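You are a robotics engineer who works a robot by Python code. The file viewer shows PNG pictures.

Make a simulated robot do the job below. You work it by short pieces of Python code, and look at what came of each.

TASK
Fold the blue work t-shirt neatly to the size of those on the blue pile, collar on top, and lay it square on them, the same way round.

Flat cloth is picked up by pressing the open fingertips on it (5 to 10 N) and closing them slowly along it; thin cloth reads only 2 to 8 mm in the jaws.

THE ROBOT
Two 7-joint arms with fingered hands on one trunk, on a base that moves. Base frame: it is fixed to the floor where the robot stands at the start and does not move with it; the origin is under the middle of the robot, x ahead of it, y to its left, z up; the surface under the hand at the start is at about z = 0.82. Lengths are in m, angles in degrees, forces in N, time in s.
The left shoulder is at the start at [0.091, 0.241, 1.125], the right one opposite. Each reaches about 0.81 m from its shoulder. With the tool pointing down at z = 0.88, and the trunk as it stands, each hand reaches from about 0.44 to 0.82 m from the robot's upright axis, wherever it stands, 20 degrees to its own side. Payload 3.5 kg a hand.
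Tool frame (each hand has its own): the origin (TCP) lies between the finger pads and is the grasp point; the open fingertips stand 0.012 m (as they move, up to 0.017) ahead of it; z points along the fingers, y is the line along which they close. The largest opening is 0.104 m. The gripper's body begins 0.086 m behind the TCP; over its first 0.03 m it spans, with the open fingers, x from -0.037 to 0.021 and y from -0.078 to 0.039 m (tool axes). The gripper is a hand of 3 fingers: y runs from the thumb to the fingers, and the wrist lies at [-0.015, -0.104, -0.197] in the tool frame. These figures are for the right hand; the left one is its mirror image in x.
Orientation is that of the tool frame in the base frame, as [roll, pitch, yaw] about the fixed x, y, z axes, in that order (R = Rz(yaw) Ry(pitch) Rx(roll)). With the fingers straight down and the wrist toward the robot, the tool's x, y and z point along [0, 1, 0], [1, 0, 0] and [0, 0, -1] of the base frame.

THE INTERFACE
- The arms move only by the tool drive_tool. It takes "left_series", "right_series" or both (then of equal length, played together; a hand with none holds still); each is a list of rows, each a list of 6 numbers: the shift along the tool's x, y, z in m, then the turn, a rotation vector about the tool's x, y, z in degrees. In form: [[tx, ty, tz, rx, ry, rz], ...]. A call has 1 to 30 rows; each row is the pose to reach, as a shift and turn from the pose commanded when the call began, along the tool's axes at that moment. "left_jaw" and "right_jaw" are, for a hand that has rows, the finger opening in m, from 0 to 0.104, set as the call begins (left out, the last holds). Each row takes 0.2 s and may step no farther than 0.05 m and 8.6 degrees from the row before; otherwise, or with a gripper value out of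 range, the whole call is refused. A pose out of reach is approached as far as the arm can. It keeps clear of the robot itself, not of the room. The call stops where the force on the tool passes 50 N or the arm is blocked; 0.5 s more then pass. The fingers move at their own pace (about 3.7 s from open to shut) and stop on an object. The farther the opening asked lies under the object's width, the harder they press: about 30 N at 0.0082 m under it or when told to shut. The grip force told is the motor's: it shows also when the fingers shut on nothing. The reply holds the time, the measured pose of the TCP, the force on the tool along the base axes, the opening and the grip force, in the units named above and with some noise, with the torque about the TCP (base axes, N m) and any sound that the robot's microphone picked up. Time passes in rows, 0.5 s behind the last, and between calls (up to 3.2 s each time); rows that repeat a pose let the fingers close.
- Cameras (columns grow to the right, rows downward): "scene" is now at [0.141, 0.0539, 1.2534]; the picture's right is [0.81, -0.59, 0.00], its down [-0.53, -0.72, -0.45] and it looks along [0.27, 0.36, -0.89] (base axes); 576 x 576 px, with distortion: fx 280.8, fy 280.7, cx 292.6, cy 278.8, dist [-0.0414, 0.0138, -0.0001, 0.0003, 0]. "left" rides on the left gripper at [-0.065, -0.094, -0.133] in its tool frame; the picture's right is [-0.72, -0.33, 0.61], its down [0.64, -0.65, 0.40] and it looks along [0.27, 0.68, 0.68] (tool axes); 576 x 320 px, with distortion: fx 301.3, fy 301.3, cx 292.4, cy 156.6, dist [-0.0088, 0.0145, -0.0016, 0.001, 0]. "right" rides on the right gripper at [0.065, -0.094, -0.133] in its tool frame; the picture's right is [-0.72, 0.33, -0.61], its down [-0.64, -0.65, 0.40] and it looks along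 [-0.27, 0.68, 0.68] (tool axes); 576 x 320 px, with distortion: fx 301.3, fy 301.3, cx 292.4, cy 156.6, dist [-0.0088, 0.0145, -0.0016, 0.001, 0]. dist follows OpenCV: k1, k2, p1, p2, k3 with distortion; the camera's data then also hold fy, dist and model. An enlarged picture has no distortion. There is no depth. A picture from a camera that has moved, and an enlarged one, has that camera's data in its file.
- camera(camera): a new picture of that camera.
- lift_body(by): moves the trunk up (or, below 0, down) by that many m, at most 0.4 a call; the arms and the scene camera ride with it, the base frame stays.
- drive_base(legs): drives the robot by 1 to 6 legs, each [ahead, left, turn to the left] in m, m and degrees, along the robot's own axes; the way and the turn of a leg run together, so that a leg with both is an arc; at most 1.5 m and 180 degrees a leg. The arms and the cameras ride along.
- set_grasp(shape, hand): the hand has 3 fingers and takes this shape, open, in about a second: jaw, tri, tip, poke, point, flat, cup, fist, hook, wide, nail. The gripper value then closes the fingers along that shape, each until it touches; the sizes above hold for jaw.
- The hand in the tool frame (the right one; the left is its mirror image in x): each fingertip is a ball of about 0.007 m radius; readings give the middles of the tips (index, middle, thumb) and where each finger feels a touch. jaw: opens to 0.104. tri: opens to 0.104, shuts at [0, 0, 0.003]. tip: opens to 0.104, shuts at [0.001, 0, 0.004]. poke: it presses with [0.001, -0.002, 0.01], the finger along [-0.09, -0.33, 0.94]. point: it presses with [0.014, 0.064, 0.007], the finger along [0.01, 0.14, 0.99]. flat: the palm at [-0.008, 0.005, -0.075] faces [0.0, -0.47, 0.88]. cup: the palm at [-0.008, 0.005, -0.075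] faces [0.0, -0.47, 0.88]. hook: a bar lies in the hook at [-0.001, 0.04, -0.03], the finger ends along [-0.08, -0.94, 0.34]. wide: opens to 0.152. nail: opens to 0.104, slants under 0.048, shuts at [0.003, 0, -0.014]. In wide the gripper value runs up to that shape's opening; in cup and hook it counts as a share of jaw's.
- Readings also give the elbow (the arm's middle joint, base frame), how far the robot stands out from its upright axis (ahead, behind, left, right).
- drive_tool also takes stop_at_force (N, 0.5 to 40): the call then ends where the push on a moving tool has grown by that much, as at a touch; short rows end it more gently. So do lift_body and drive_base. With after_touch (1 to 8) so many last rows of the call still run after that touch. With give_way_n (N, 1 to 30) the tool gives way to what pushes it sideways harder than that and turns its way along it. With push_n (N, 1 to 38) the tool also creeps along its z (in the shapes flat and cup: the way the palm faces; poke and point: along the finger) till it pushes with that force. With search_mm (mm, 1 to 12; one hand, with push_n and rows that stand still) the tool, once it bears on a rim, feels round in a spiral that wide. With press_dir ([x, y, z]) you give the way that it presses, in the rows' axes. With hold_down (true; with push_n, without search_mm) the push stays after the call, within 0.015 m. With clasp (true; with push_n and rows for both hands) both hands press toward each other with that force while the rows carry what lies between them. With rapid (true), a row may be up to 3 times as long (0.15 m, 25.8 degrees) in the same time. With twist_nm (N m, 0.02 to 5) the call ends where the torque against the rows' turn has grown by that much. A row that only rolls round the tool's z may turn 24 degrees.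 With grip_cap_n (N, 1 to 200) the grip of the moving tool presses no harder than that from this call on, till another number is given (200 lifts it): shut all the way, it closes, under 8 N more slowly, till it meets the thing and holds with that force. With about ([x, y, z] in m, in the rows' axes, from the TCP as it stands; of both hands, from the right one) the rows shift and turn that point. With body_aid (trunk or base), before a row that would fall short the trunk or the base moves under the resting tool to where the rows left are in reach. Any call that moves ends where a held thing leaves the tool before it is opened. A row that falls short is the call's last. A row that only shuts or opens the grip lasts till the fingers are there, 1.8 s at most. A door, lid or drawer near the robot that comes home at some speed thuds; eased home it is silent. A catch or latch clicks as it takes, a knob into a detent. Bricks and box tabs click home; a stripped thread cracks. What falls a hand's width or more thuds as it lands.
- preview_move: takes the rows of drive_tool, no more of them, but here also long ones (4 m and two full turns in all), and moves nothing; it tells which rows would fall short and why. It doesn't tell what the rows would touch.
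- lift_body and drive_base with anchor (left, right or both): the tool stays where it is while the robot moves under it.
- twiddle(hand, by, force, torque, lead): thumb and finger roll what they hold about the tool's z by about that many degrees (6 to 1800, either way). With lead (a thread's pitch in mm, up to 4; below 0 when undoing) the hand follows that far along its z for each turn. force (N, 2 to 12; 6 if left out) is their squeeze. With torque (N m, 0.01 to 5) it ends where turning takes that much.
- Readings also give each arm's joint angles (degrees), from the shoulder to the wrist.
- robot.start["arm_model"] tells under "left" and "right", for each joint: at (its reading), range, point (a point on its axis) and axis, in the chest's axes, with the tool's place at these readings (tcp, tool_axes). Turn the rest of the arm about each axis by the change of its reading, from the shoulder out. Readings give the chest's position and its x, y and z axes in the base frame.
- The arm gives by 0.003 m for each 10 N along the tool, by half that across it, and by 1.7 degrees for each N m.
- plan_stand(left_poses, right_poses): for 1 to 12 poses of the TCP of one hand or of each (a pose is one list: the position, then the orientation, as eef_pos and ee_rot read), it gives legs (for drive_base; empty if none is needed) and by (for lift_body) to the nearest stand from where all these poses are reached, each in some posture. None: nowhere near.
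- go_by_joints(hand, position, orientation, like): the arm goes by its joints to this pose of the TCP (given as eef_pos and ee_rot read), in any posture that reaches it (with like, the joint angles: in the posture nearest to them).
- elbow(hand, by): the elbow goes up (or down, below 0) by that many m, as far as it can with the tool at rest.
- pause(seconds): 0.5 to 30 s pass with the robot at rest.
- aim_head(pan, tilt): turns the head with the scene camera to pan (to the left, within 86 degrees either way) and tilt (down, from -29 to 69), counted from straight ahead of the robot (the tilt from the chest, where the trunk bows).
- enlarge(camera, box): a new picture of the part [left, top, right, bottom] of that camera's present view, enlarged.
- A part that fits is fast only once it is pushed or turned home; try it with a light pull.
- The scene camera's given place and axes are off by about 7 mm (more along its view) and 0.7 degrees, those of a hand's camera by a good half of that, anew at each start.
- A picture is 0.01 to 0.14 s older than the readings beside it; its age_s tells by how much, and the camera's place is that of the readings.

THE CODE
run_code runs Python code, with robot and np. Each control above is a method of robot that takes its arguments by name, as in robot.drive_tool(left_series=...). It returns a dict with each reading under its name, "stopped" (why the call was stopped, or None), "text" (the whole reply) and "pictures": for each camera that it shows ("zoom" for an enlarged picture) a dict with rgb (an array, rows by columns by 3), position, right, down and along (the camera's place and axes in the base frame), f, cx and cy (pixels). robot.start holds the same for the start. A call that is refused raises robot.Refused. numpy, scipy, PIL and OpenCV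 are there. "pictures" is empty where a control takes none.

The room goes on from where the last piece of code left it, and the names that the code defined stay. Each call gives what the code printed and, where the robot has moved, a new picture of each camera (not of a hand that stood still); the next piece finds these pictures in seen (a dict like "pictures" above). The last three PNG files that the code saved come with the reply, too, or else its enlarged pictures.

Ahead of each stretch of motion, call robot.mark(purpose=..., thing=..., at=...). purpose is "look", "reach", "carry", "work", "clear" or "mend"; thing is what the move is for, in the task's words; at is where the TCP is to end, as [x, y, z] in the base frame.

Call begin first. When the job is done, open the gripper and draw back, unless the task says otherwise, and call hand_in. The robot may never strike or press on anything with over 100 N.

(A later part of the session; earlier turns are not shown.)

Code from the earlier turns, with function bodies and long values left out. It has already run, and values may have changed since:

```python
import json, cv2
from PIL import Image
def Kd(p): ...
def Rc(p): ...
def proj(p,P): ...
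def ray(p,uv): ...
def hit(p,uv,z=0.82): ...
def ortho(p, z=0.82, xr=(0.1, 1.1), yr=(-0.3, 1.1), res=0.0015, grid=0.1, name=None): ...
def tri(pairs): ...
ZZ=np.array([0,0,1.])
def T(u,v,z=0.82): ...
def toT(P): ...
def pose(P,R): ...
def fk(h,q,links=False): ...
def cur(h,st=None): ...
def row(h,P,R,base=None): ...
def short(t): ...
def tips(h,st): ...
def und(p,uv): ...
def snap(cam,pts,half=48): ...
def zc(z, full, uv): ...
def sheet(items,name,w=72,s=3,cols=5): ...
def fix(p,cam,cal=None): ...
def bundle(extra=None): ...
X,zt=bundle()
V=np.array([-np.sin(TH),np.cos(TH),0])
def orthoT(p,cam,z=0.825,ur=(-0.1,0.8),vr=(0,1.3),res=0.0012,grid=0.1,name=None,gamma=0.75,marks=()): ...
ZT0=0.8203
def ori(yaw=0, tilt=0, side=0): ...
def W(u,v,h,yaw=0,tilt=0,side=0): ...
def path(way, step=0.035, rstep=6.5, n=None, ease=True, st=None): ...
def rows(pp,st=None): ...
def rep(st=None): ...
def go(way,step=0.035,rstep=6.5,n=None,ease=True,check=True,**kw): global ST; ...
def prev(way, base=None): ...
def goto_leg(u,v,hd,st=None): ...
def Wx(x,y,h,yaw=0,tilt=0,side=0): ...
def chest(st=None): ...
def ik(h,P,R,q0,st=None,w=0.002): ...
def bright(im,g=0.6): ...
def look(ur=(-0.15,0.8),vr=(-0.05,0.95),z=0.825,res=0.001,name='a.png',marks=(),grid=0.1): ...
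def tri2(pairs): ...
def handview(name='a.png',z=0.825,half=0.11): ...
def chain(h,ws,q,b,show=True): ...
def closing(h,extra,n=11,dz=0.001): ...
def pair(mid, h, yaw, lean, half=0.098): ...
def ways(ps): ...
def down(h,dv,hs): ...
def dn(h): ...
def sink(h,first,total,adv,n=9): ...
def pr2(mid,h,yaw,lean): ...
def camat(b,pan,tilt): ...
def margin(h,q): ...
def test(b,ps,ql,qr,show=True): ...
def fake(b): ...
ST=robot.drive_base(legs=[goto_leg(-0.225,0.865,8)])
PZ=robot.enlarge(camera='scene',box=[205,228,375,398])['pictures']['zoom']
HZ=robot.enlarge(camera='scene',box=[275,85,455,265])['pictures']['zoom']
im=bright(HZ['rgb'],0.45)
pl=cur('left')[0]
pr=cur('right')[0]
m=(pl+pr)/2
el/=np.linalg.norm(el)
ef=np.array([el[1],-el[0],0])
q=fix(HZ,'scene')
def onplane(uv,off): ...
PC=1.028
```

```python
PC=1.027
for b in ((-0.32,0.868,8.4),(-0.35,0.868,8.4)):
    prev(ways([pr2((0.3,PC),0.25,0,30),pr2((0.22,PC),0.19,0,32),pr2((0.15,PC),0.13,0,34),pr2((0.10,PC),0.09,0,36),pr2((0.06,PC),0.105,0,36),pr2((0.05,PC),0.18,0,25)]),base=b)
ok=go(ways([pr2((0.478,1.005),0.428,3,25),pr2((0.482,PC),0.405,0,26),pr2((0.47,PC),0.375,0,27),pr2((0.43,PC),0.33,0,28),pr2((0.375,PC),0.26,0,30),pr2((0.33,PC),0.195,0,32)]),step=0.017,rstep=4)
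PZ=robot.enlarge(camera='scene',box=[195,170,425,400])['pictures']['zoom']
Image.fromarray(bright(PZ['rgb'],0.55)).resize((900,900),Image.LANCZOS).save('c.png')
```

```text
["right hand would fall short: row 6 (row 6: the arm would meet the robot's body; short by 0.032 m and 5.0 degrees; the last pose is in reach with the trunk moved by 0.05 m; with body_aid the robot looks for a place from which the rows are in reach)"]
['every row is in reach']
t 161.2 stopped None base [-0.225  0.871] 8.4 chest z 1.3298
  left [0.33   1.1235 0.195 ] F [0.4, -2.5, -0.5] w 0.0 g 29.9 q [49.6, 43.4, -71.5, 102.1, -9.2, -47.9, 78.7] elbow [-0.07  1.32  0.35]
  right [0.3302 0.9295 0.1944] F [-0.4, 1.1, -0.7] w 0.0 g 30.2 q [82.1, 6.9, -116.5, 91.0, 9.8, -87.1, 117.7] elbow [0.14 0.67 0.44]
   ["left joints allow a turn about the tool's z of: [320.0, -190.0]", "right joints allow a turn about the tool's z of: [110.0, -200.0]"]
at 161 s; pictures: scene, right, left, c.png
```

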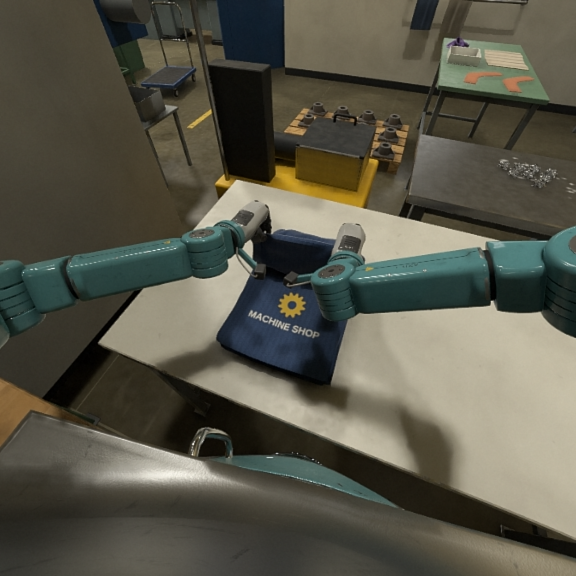

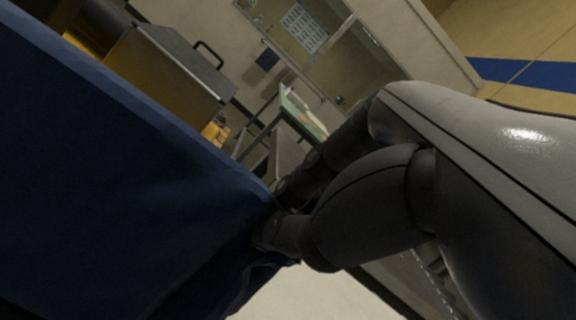

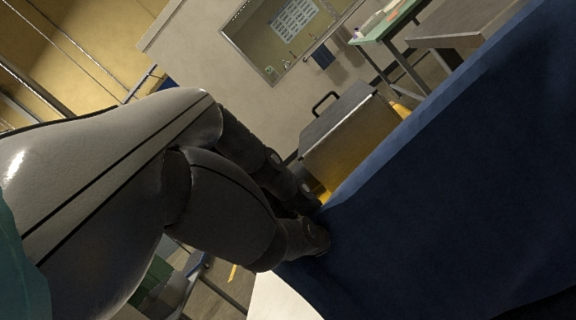

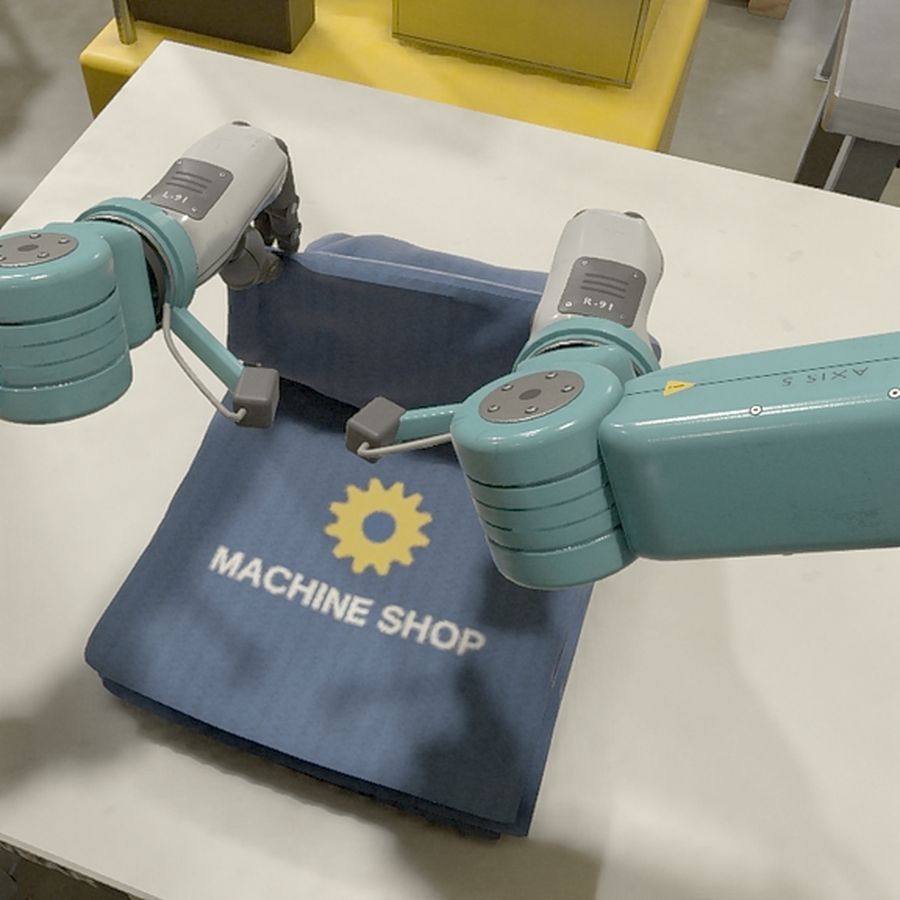

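```python
ST=robot.drive_base(legs=[goto_leg(-0.345,0.871,8.4)]); rep()
PZ=robot.enlarge(camera='scene',box=[205,150,415,360])['pictures']['zoom']
Image.fromarray(bright(PZ['rgb'],0.55)).resize((900,900),Image.LANCZOS).save('c.png')
orthoT(PZ,'scene',0.89,(0.0,0.6),(0.8,1.25),0.0007,0.05,'a.png');
```

```text
t 166.3 stopped None base [-0.343  0.868] 8.2 chest z 1.3299
  left [0.2094 1.123  0.1954] F [0.0, -3.1, -0.6] w 0.0 g 30.1 q [49.6, 43.4, -71.5, 102.0, -9.1, -47.9, 78.6] elbow [-0.19  1.32  0.35]
  right [0.2094 0.9292 0.1954] F [0.4, 1.4, -0.6] w 0.0 g 29.3 q [82.0, 6.9, -116.5, 91.0, 9.5, -87.2, 117.9] elbow [0.02 0.67 0.44]
at 167 s; pictures: scene, right, left, c.png, a.png
```

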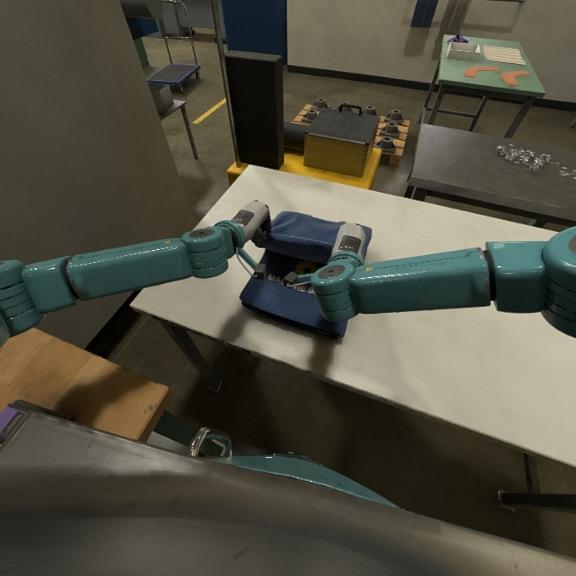

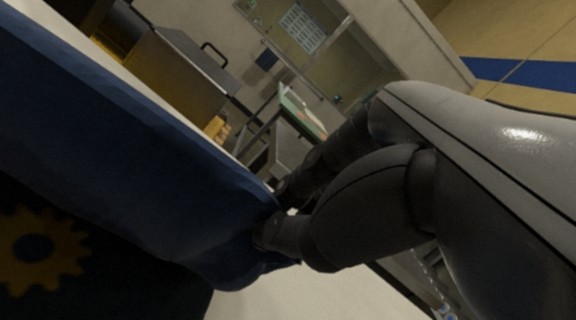

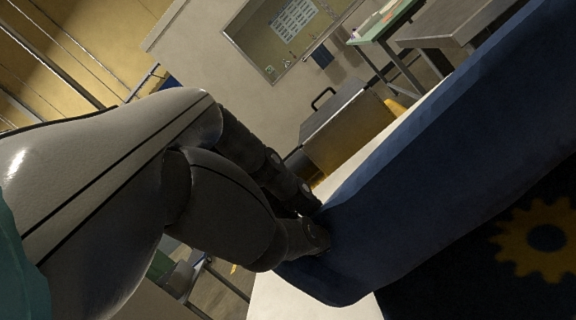

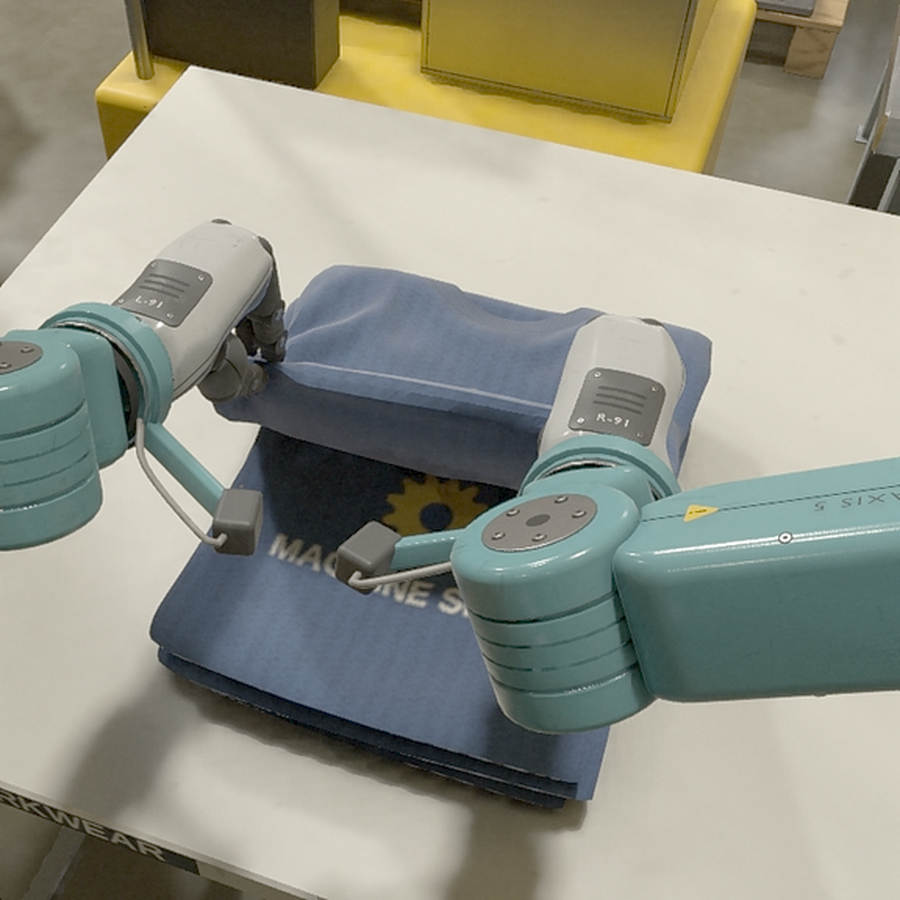

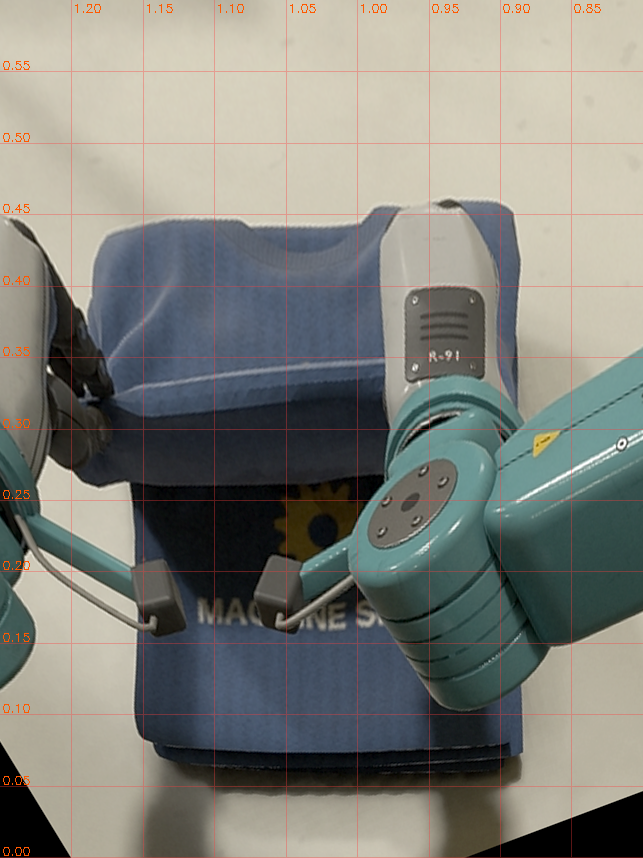

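```python
ok=go(ways([pr2((0.17,PC-0.001),0.15,0,33),pr2((0.13,PC-0.001),0.115,0,35),pr2((0.108,PC-0.001),0.098,0,36)]),step=0.014,rstep=4)
PZ=robot.enlarge(camera='scene',box=[205,165,405,365])['pictures']['zoom']
Image.fromarray(bright(PZ['rgb'],0.55)).resize((900,900),Image.LANCZOS).save('c.png')
orthoT(PZ,'scene',0.9,(0.0,0.6),(0.8,1.25),0.0007,0.05,'a.png')
a=robot.camera(camera='left')['pictures']['left']; b=robot.camera(camera='right')['pictures']['right']
Image.fromarray(bright(np.hstack([a['rgb'],b['rgb']]),0.5)).save('b.png')
```

```text
t 170.0 stopped None base [-0.343  0.868] 8.2 chest z 1.33
  left [0.108  1.1225 0.0978] F [0.8, -2.3, -0.4] w 0.0 g 30.0 q [25.9, 46.6, -69.6, 105.1, -43.6, -47.8, 98.8] elbow [-0.27  1.33  0.3 ]
  right [0.1085 0.9292 0.0978] F [1.0, 1.0, -0.1] w 0.0 g 30.4 q [56.1, 5.3, -113.1, 88.8, -16.6, -98.9, 116.5] elbow [-0.04  0.67  0.32]
   ["left joints allow a turn about the tool's z of: [300.0, -170.0]", "right joints allow a turn about the tool's z of: [80.0, -120.0]"]
at 171 s; pictures: scene, right, left, c.png, a.png, b.png
```

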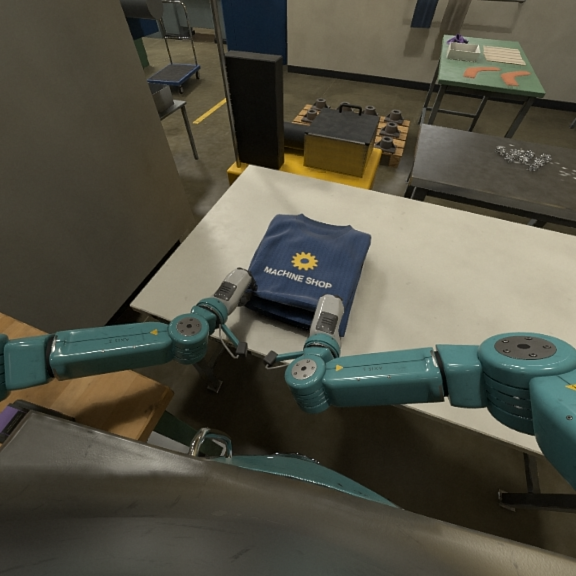

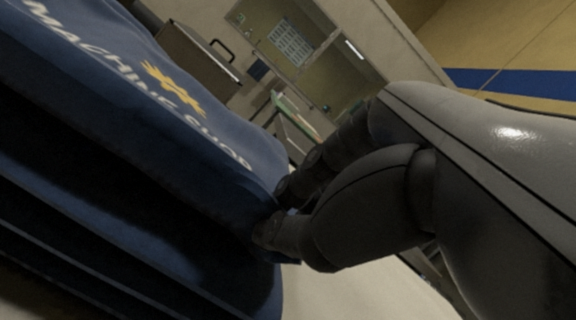

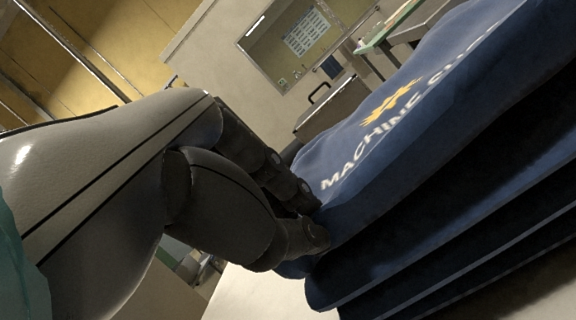

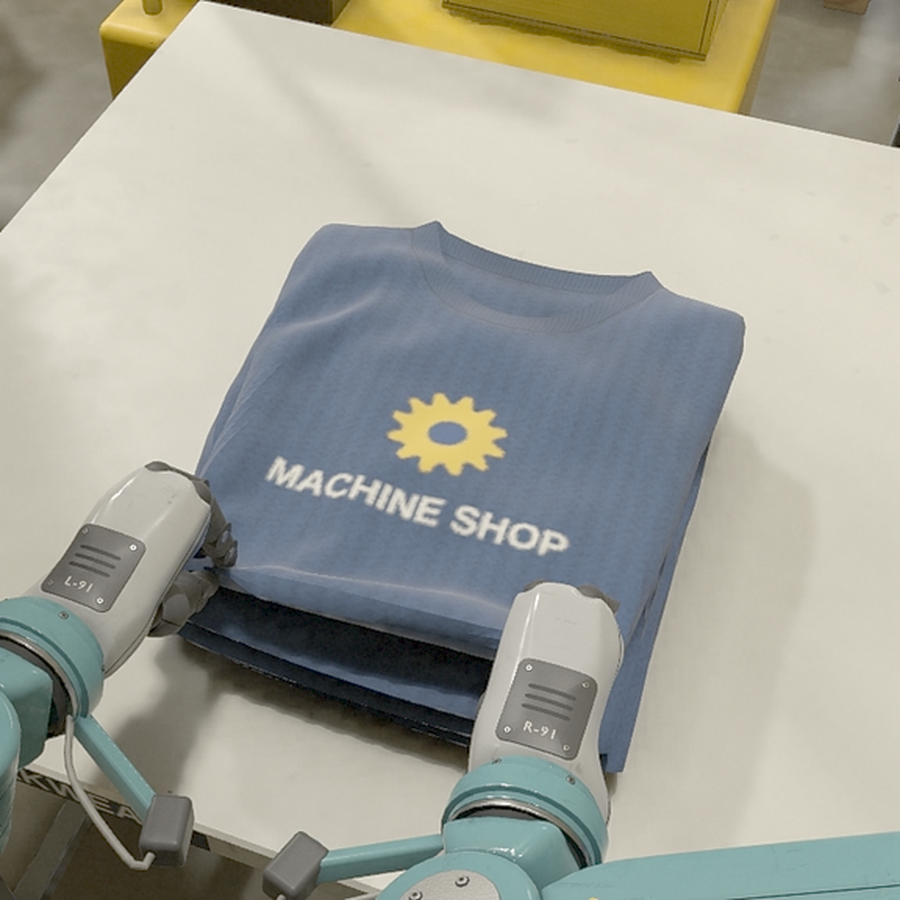

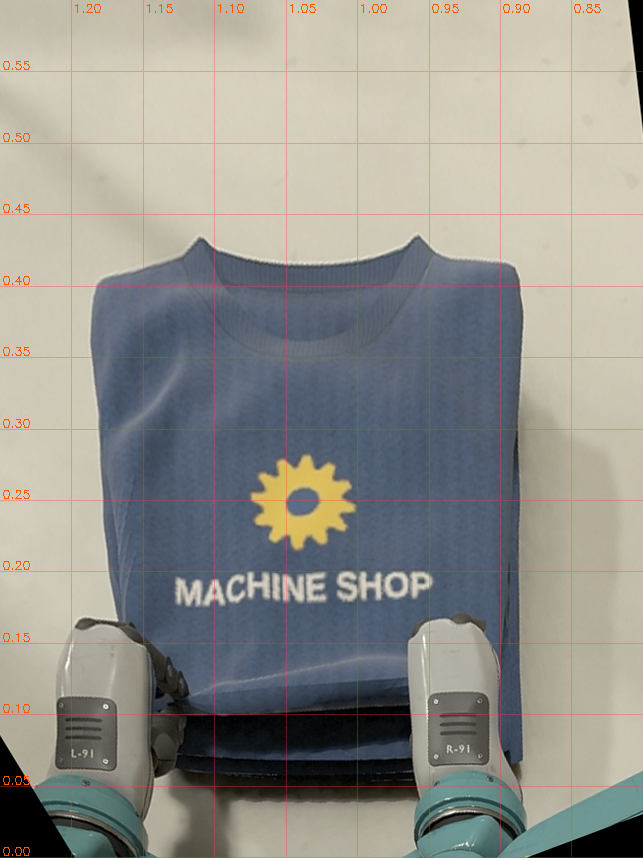

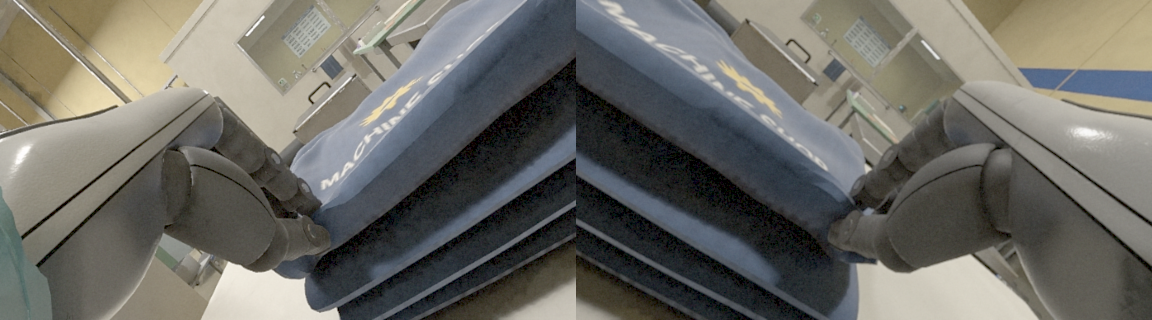

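```python
ok=go(ways([pr2((0.104,1.023),0.093,0,37),pr2((0.100,1.0215),0.088,0,38)]),step=0.005,rstep=2)
if ok:
    robot.mark(purpose='clear',thing='folded t-shirt',at=list(map(float,T(0.06,1.16,1.02))))
    w=ways([pr2((0.083,1.0215),0.108,0,37),pr2((0.07,1.0215),0.145,0,28),pr2((0.07,1.0215),0.21,0,12)])
    for i,(dl,dr) in enumerate(((0,0),(0.01,-0.025),(0.04,-0.13))):
        w['left'][i]=(w['left'][i][0]+V*dl,w['left'][i][1]); w['right'][i]=(w['right'][i][0]+V*dr,w['right'][i][1])
    pp=path(w,step=0.022)
    for h in pp:
        p0,r0=cur(h); pp[h]=[(p0+ZZ*0.0008*i,r0) for i in range(1,6)]+pp[h]
    r=rows(pp); t=robot.preview_move(**r)['text']; print(t[:400])
    if 'fall short' not in t:
        ST=robot.drive_tool(**r,left_jaw=0.035,right_jaw=0.035); rep()
PZ=robot.enlarge(camera='scene',box=[215,180,395,360])['pictures']['zoom']
Image.fromarray(bright(PZ['rgb'],0.55)).resize((1152,1152),Image.LANCZOS).save('c.png')
orthoT(PZ,'scene',0.9,(0.0,0.6),(0.8,1.25),0.0007,0.05,'a.png')
a=robot.camera(camera='left')['pictures']['left']; b=robot.camera(camera='right')['pictures']['right']
Image.fromarray(bright(np.hstack([a['rgb'],b['rgb']]),0.5)).save('b.png')
```

```text
t 176.0 stopped None base [-0.343  0.868] 8.2 chest z 1.3302
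  left [0.1    1.119  0.0884] F [0.6, -2.8, 0.8] w 0.0 g 29.6 q [23.0, 45.3, -69.4, 103.1, -51.4, -48.2, 103.7] elbow [-0.28  1.32  0.3 ]
  right [0.0995 0.9241 0.0878] F [0.8, 2.2, 0.3] w 0.0 g 29.2 q [51.9, 6.0, -112.4, 87.4, -23.2, -99.3, 116.6] elbow [-0.05  0.66  0.3 ]
   ["left joints allow a turn about the tool's z of: [300.0, -150.0]", "right joints allow a turn about the tool's z of: [70.0, -120.0]"]
every row is in reach
left fingertips at the last pose, as now bent (base frame): [[0.167, 0.982, 1.027], [0.166, 0.999, 1.025], [0.152, 0.986, 1.023]]
right fingertips at the last pose, as now bent (base frame): [[0.223, 0.635, 1.027], [0.222, 0.617, 1.026], [0.207, 0.63, 1.024]]
t 180.7 stopped None base [-0.343  0.868] 8.2 chest z 1.3301
  left [0.0697 1.1581 0.2099] F [0.1, -0.9, -0.6] w 0.0375 g 0.1 q [47.7, 62.8, -66.8, 129.2, 20.3, -63.2, 66.3] elbow [-0.25  1.38  0.4 ]
  right [0.0704 0.795  0.2111] F [-0.1, 0.6, -0.6] w 0.0357 g 0.0 q [54.7, 38.3, -82.0, 135.1, 7.5, -103.4, 89.6] elbow [-0.05  0.5   0.35]
   ["left joints allow a turn about the tool's z of: [230.0, -60.0]", "right joints allow a turn about the tool's z of: [10.0, -280.0]"]
at 181 s; pictures: scene, right, left, c.png, a.png, b.png
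```

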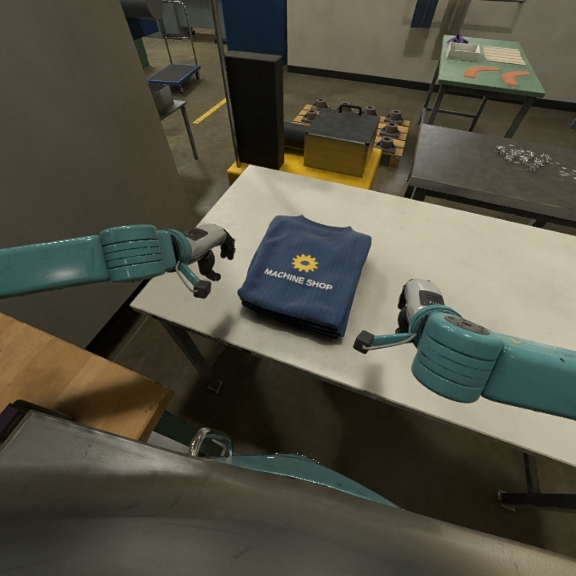

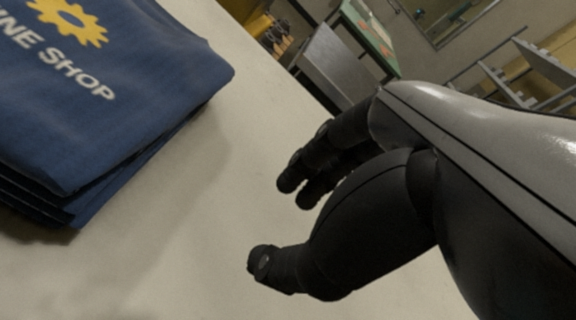

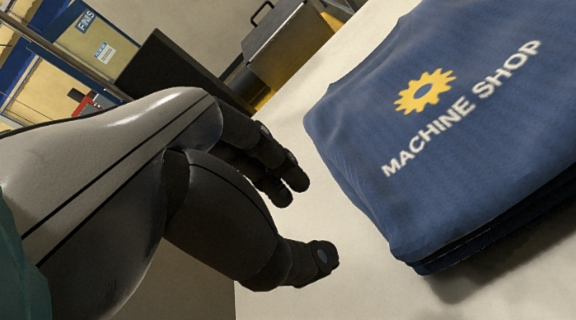

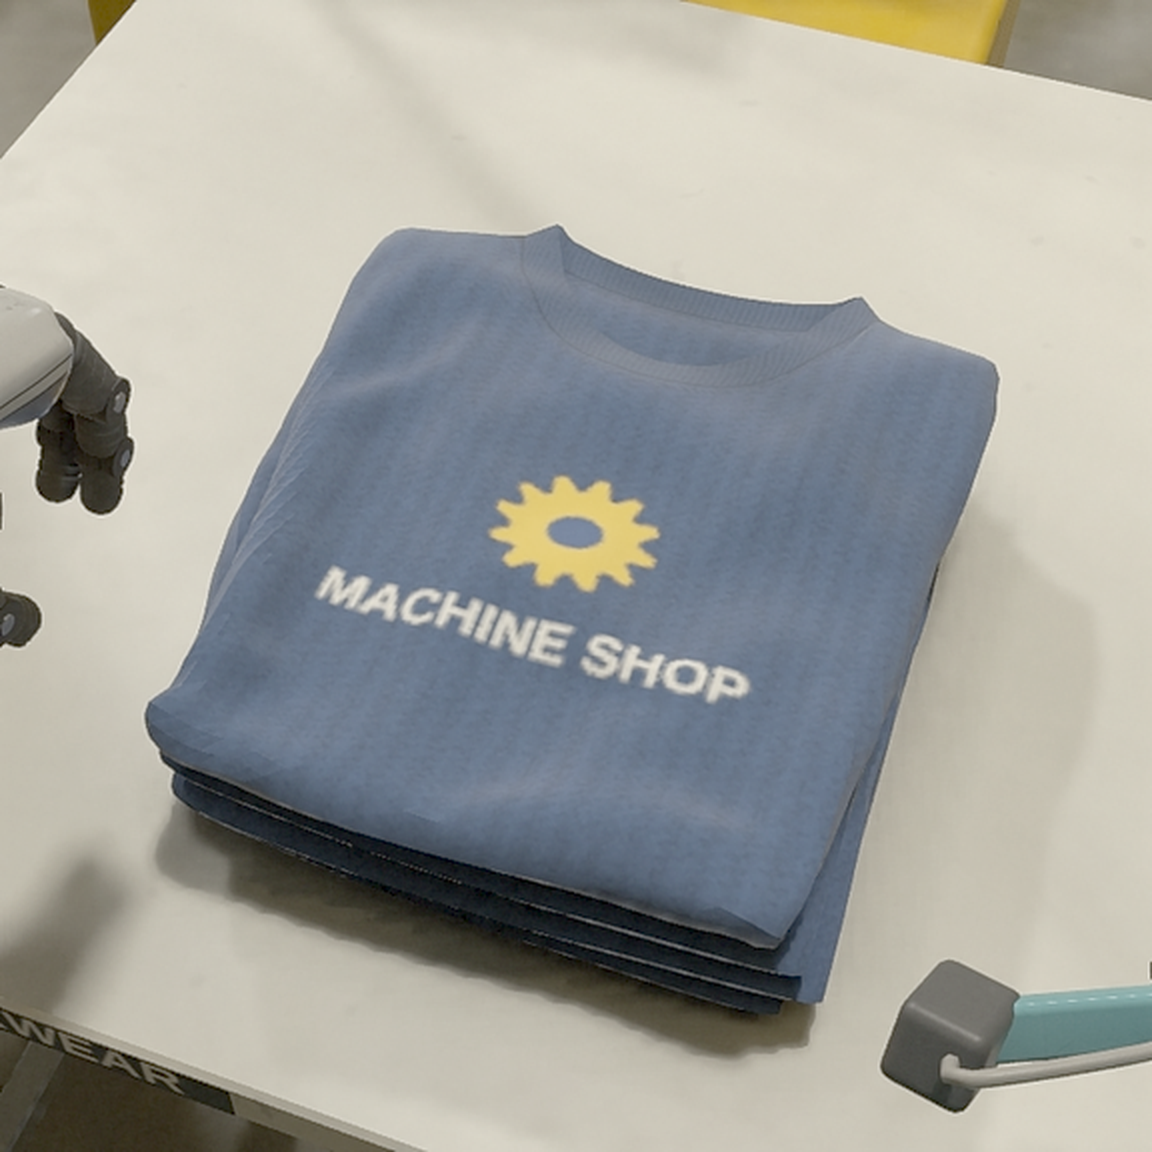

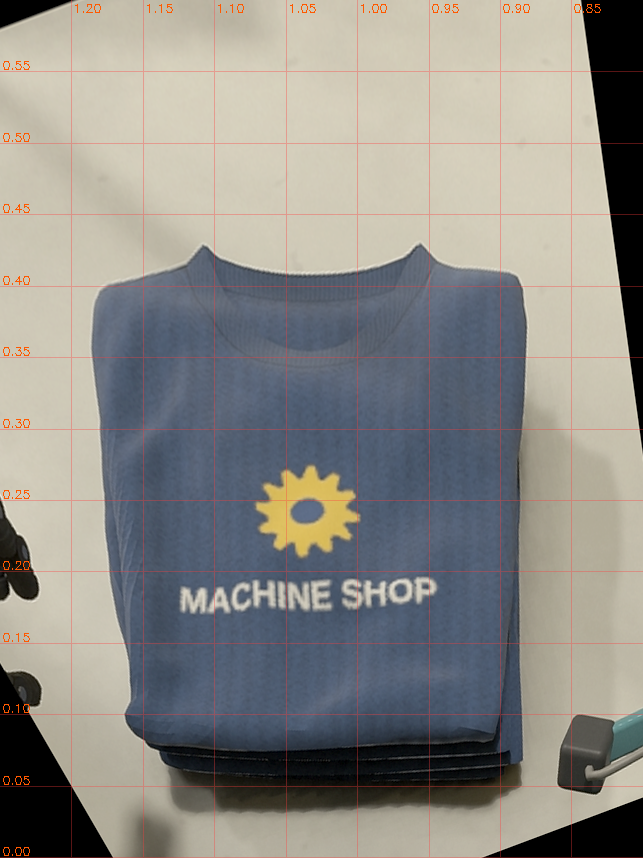

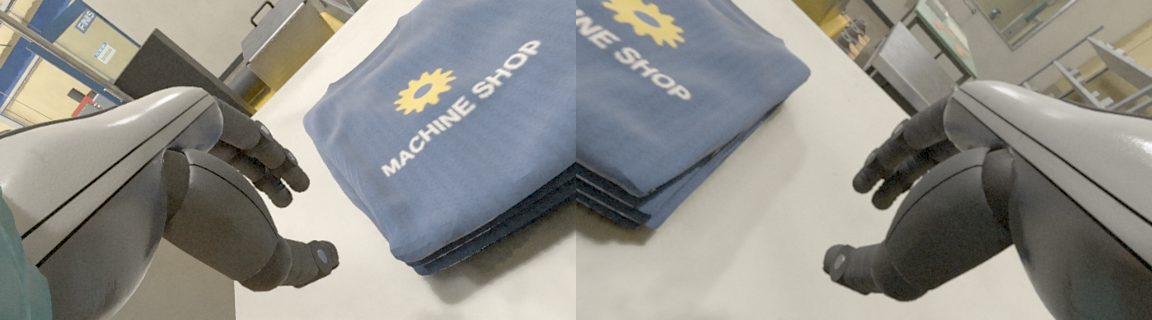

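```python
LZ=robot.enlarge(camera='left',box=[280,0,576,290])['pictures']['zoom']
RZ=robot.enlarge(camera='right',box=[0,0,290,250])['pictures']['zoom']
RZ2=robot.enlarge(camera='right',box=[120,20,280,140])['pictures']['zoom']
LZ2=robot.enlarge(camera='left',box=[280,40,440,220])['pictures']['zoom']
Image.fromarray(bright(LZ['rgb'],0.55)).resize((1152,640),Image.LANCZOS).save('a.png')
Image.fromarray(bright(RZ['rgb'],0.5)).resize((1152,640),Image.LANCZOS).save('b.png')
Image.fromarray(np.hstack([bright(LZ2['rgb'],0.5),bright(RZ2['rgb'],0.45)])).save('c.png')
```

```text
at 181 s; pictures: a.png, b.png, c.png
```

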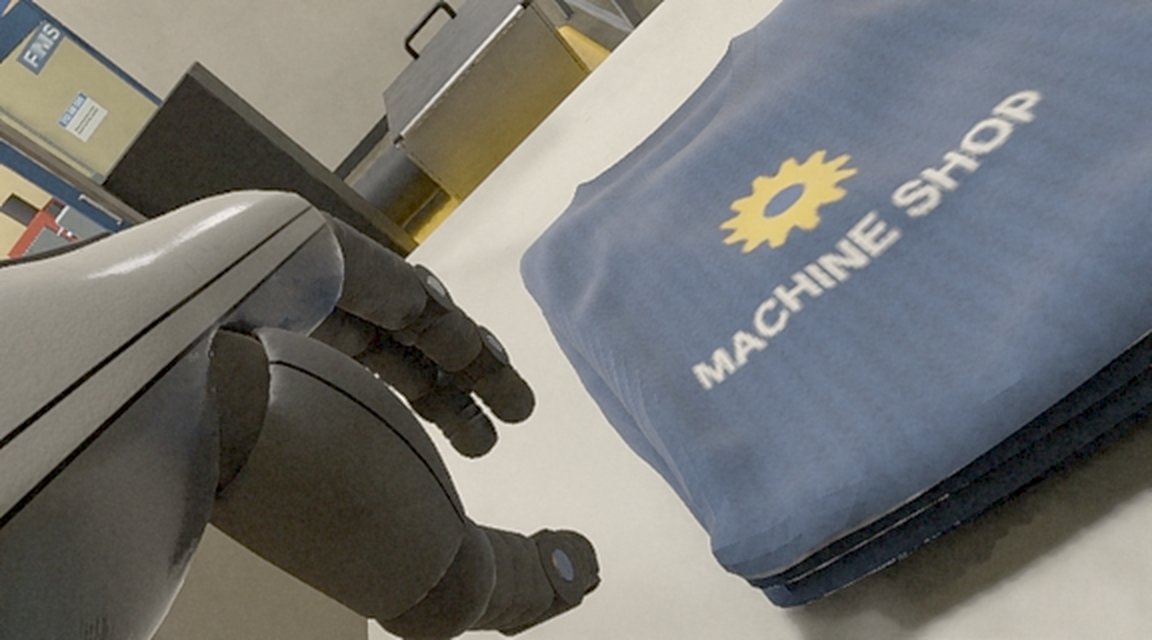

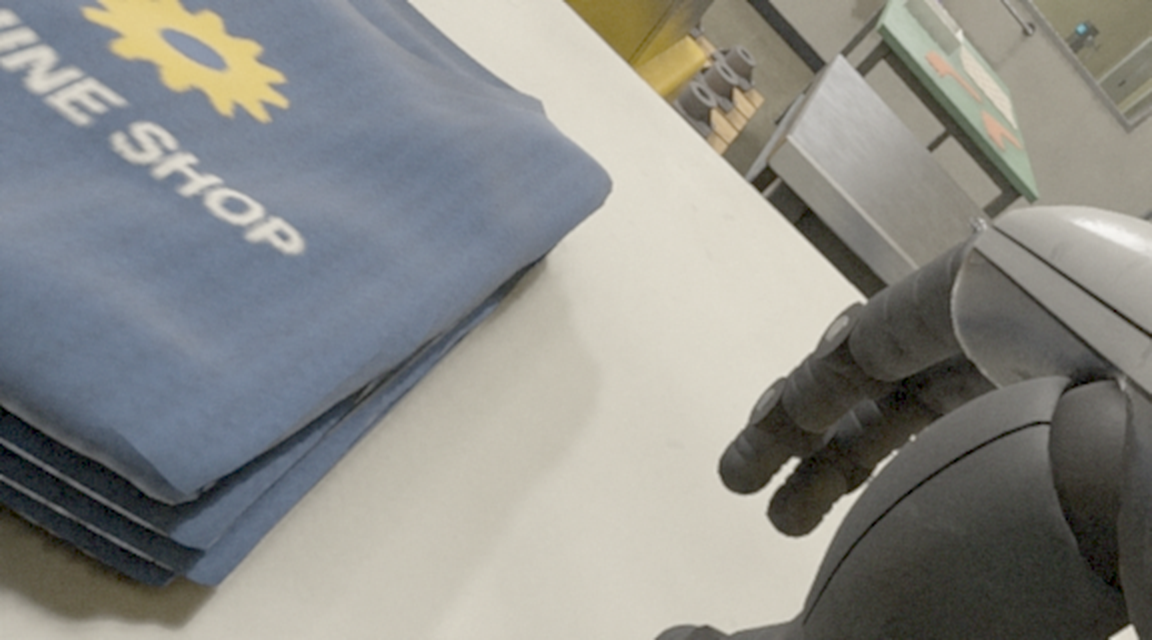

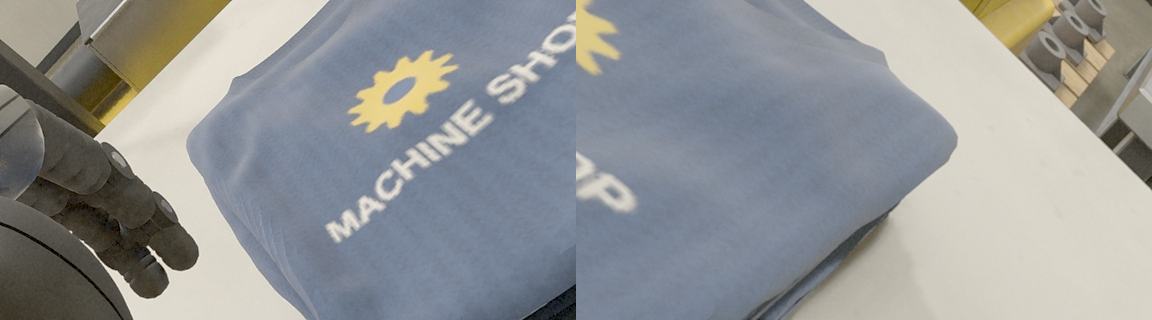

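```python
h2=lambda p:np.array(p)/2
for nm,s,l,r in [('collarL',(558,226),(579,185),None),('collarR',(861,298),(732,40),(541,102)),('gear',(575,533),(785,201),(191,48)),('shoulderL',(398,231),(522,262),None),('shoulderR',(996,372),None,(611,182)),('foldL',(148,715),(715,552),None),('foldR',(775,947),None,(185,501)),('M',(318,595),(712,391),None),('P',(749,688),(1043,97),(304,245))]:
    prs=[('scene',PZ,h2(s))]+([('left',LZ,h2(l))] if l else [])+([('right',RZ,h2(r))] if r else [])
    print(nm,tri2(prs))
print({k:np.round(toT(X[k])[0]-[0,0,ZT0],3).tolist() for k in X if k[0]=='p'})
```

```text
collarL (array([0.44 , 1.111, 0.068]), [0.0004, 0.0004])
collarR (array([0.446, 0.957, 0.064]), [0.0005, 0.0006, 0.0008])
gear (array([0.238, 1.033, 0.084]), [0.0008, 0.0006, 0.0014])
shoulderL (array([0.404, 1.182, 0.072]), [0.0006, 0.0006])
shoulderR (array([0.401, 0.887, 0.08 ]), [0.0007, 0.0007])
foldL (array([0.084, 1.151, 0.102]), [0.0024, 0.0024])
foldR (array([0.094, 0.905, 0.061]), [0.0005, 0.0005])
M (array([0.171, 1.121, 0.081]), [0.0013, 0.0013])
P (array([0.182, 0.943, 0.088]), [0.001, 0.0027, 0.0018])
{'pBotR': [0.399, 0.892, 0.002], 'pColL': [0.436, 1.097, 0.047], 'pColR': [0.442, 0.953, 0.045], 'pFoldR': [0.095, 0.892, 0.051], 'pGear': [0.245, 1.032, 0.049], 'pM': [0.182, 1.113, 0.061], 'pP': [0.191, 0.941, 0.055], 'pShL': [0.396, 1.145, 0.064], 'pShR': [0.409, 0.894, 0.055]}
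at 181 s; pictures: none, as the robot has not moved
```

```python
robot.mark(purpose='clear',thing='folded t-shirt',at=list(map(float,T(0.07,1.21,1.10))))
ok=go({'left':[W(0.07,1.21,0.28,0,4)],'right':[W(0.08,0.74,0.27,4,4)]},step=0.012,left_jaw=0.104,right_jaw=0.104)
PZ=robot.enlarge(camera='scene',box=[215,180,395,360])['pictures']['zoom']
Image.fromarray(bright(PZ['rgb'],0.6)).save('c.png')
```

```text
t 183.2 stopped None base [-0.343  0.868] 8.2 chest z 1.3302
  left [0.0702 1.2111 0.2794] F [0.5, -0.8, -0.6] w 0.0977 g 0.0 q [59.4, 70.1, -60.5, 126.2, 49.3, -65.9, 50.3] elbow [-0.27  1.4   0.45]
  right [0.0801 0.7397 0.2691] F [0.0, 0.9, 0.0] w 0.0955 g 0.1 q [60.9, 52.0, -67.8, 139.9, 33.5, -97.0, 79.6] elbow [-0.06  0.44  0.41]
   ["left joints allow a turn about the tool's z of: [210.0, -120.0]", "right joints allow a turn about the tool's z of: [80.0, -250.0]"]
at 183 s; pictures: scene, right, left, c.png
```

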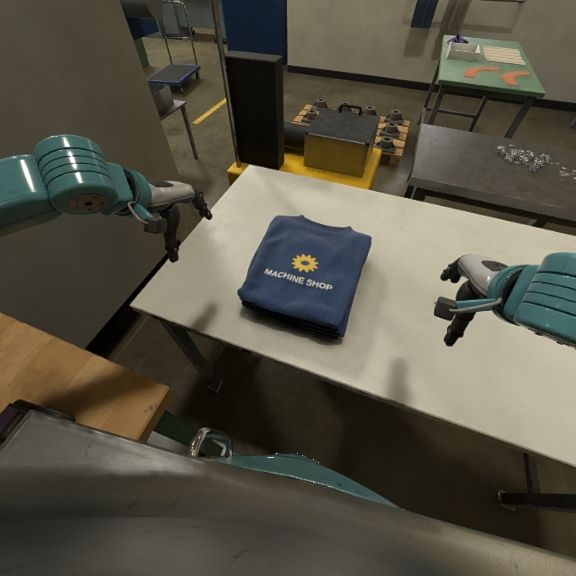

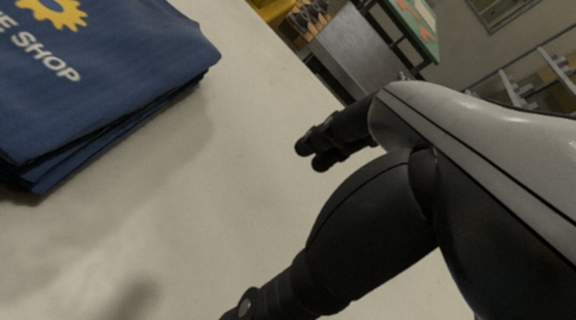

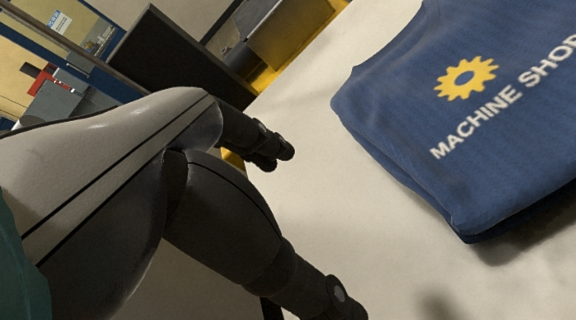

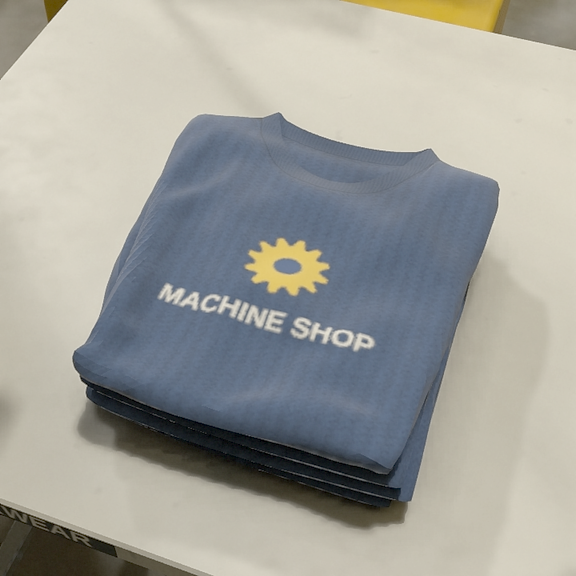

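Request:
hand_in()

```text
Handed in.
```

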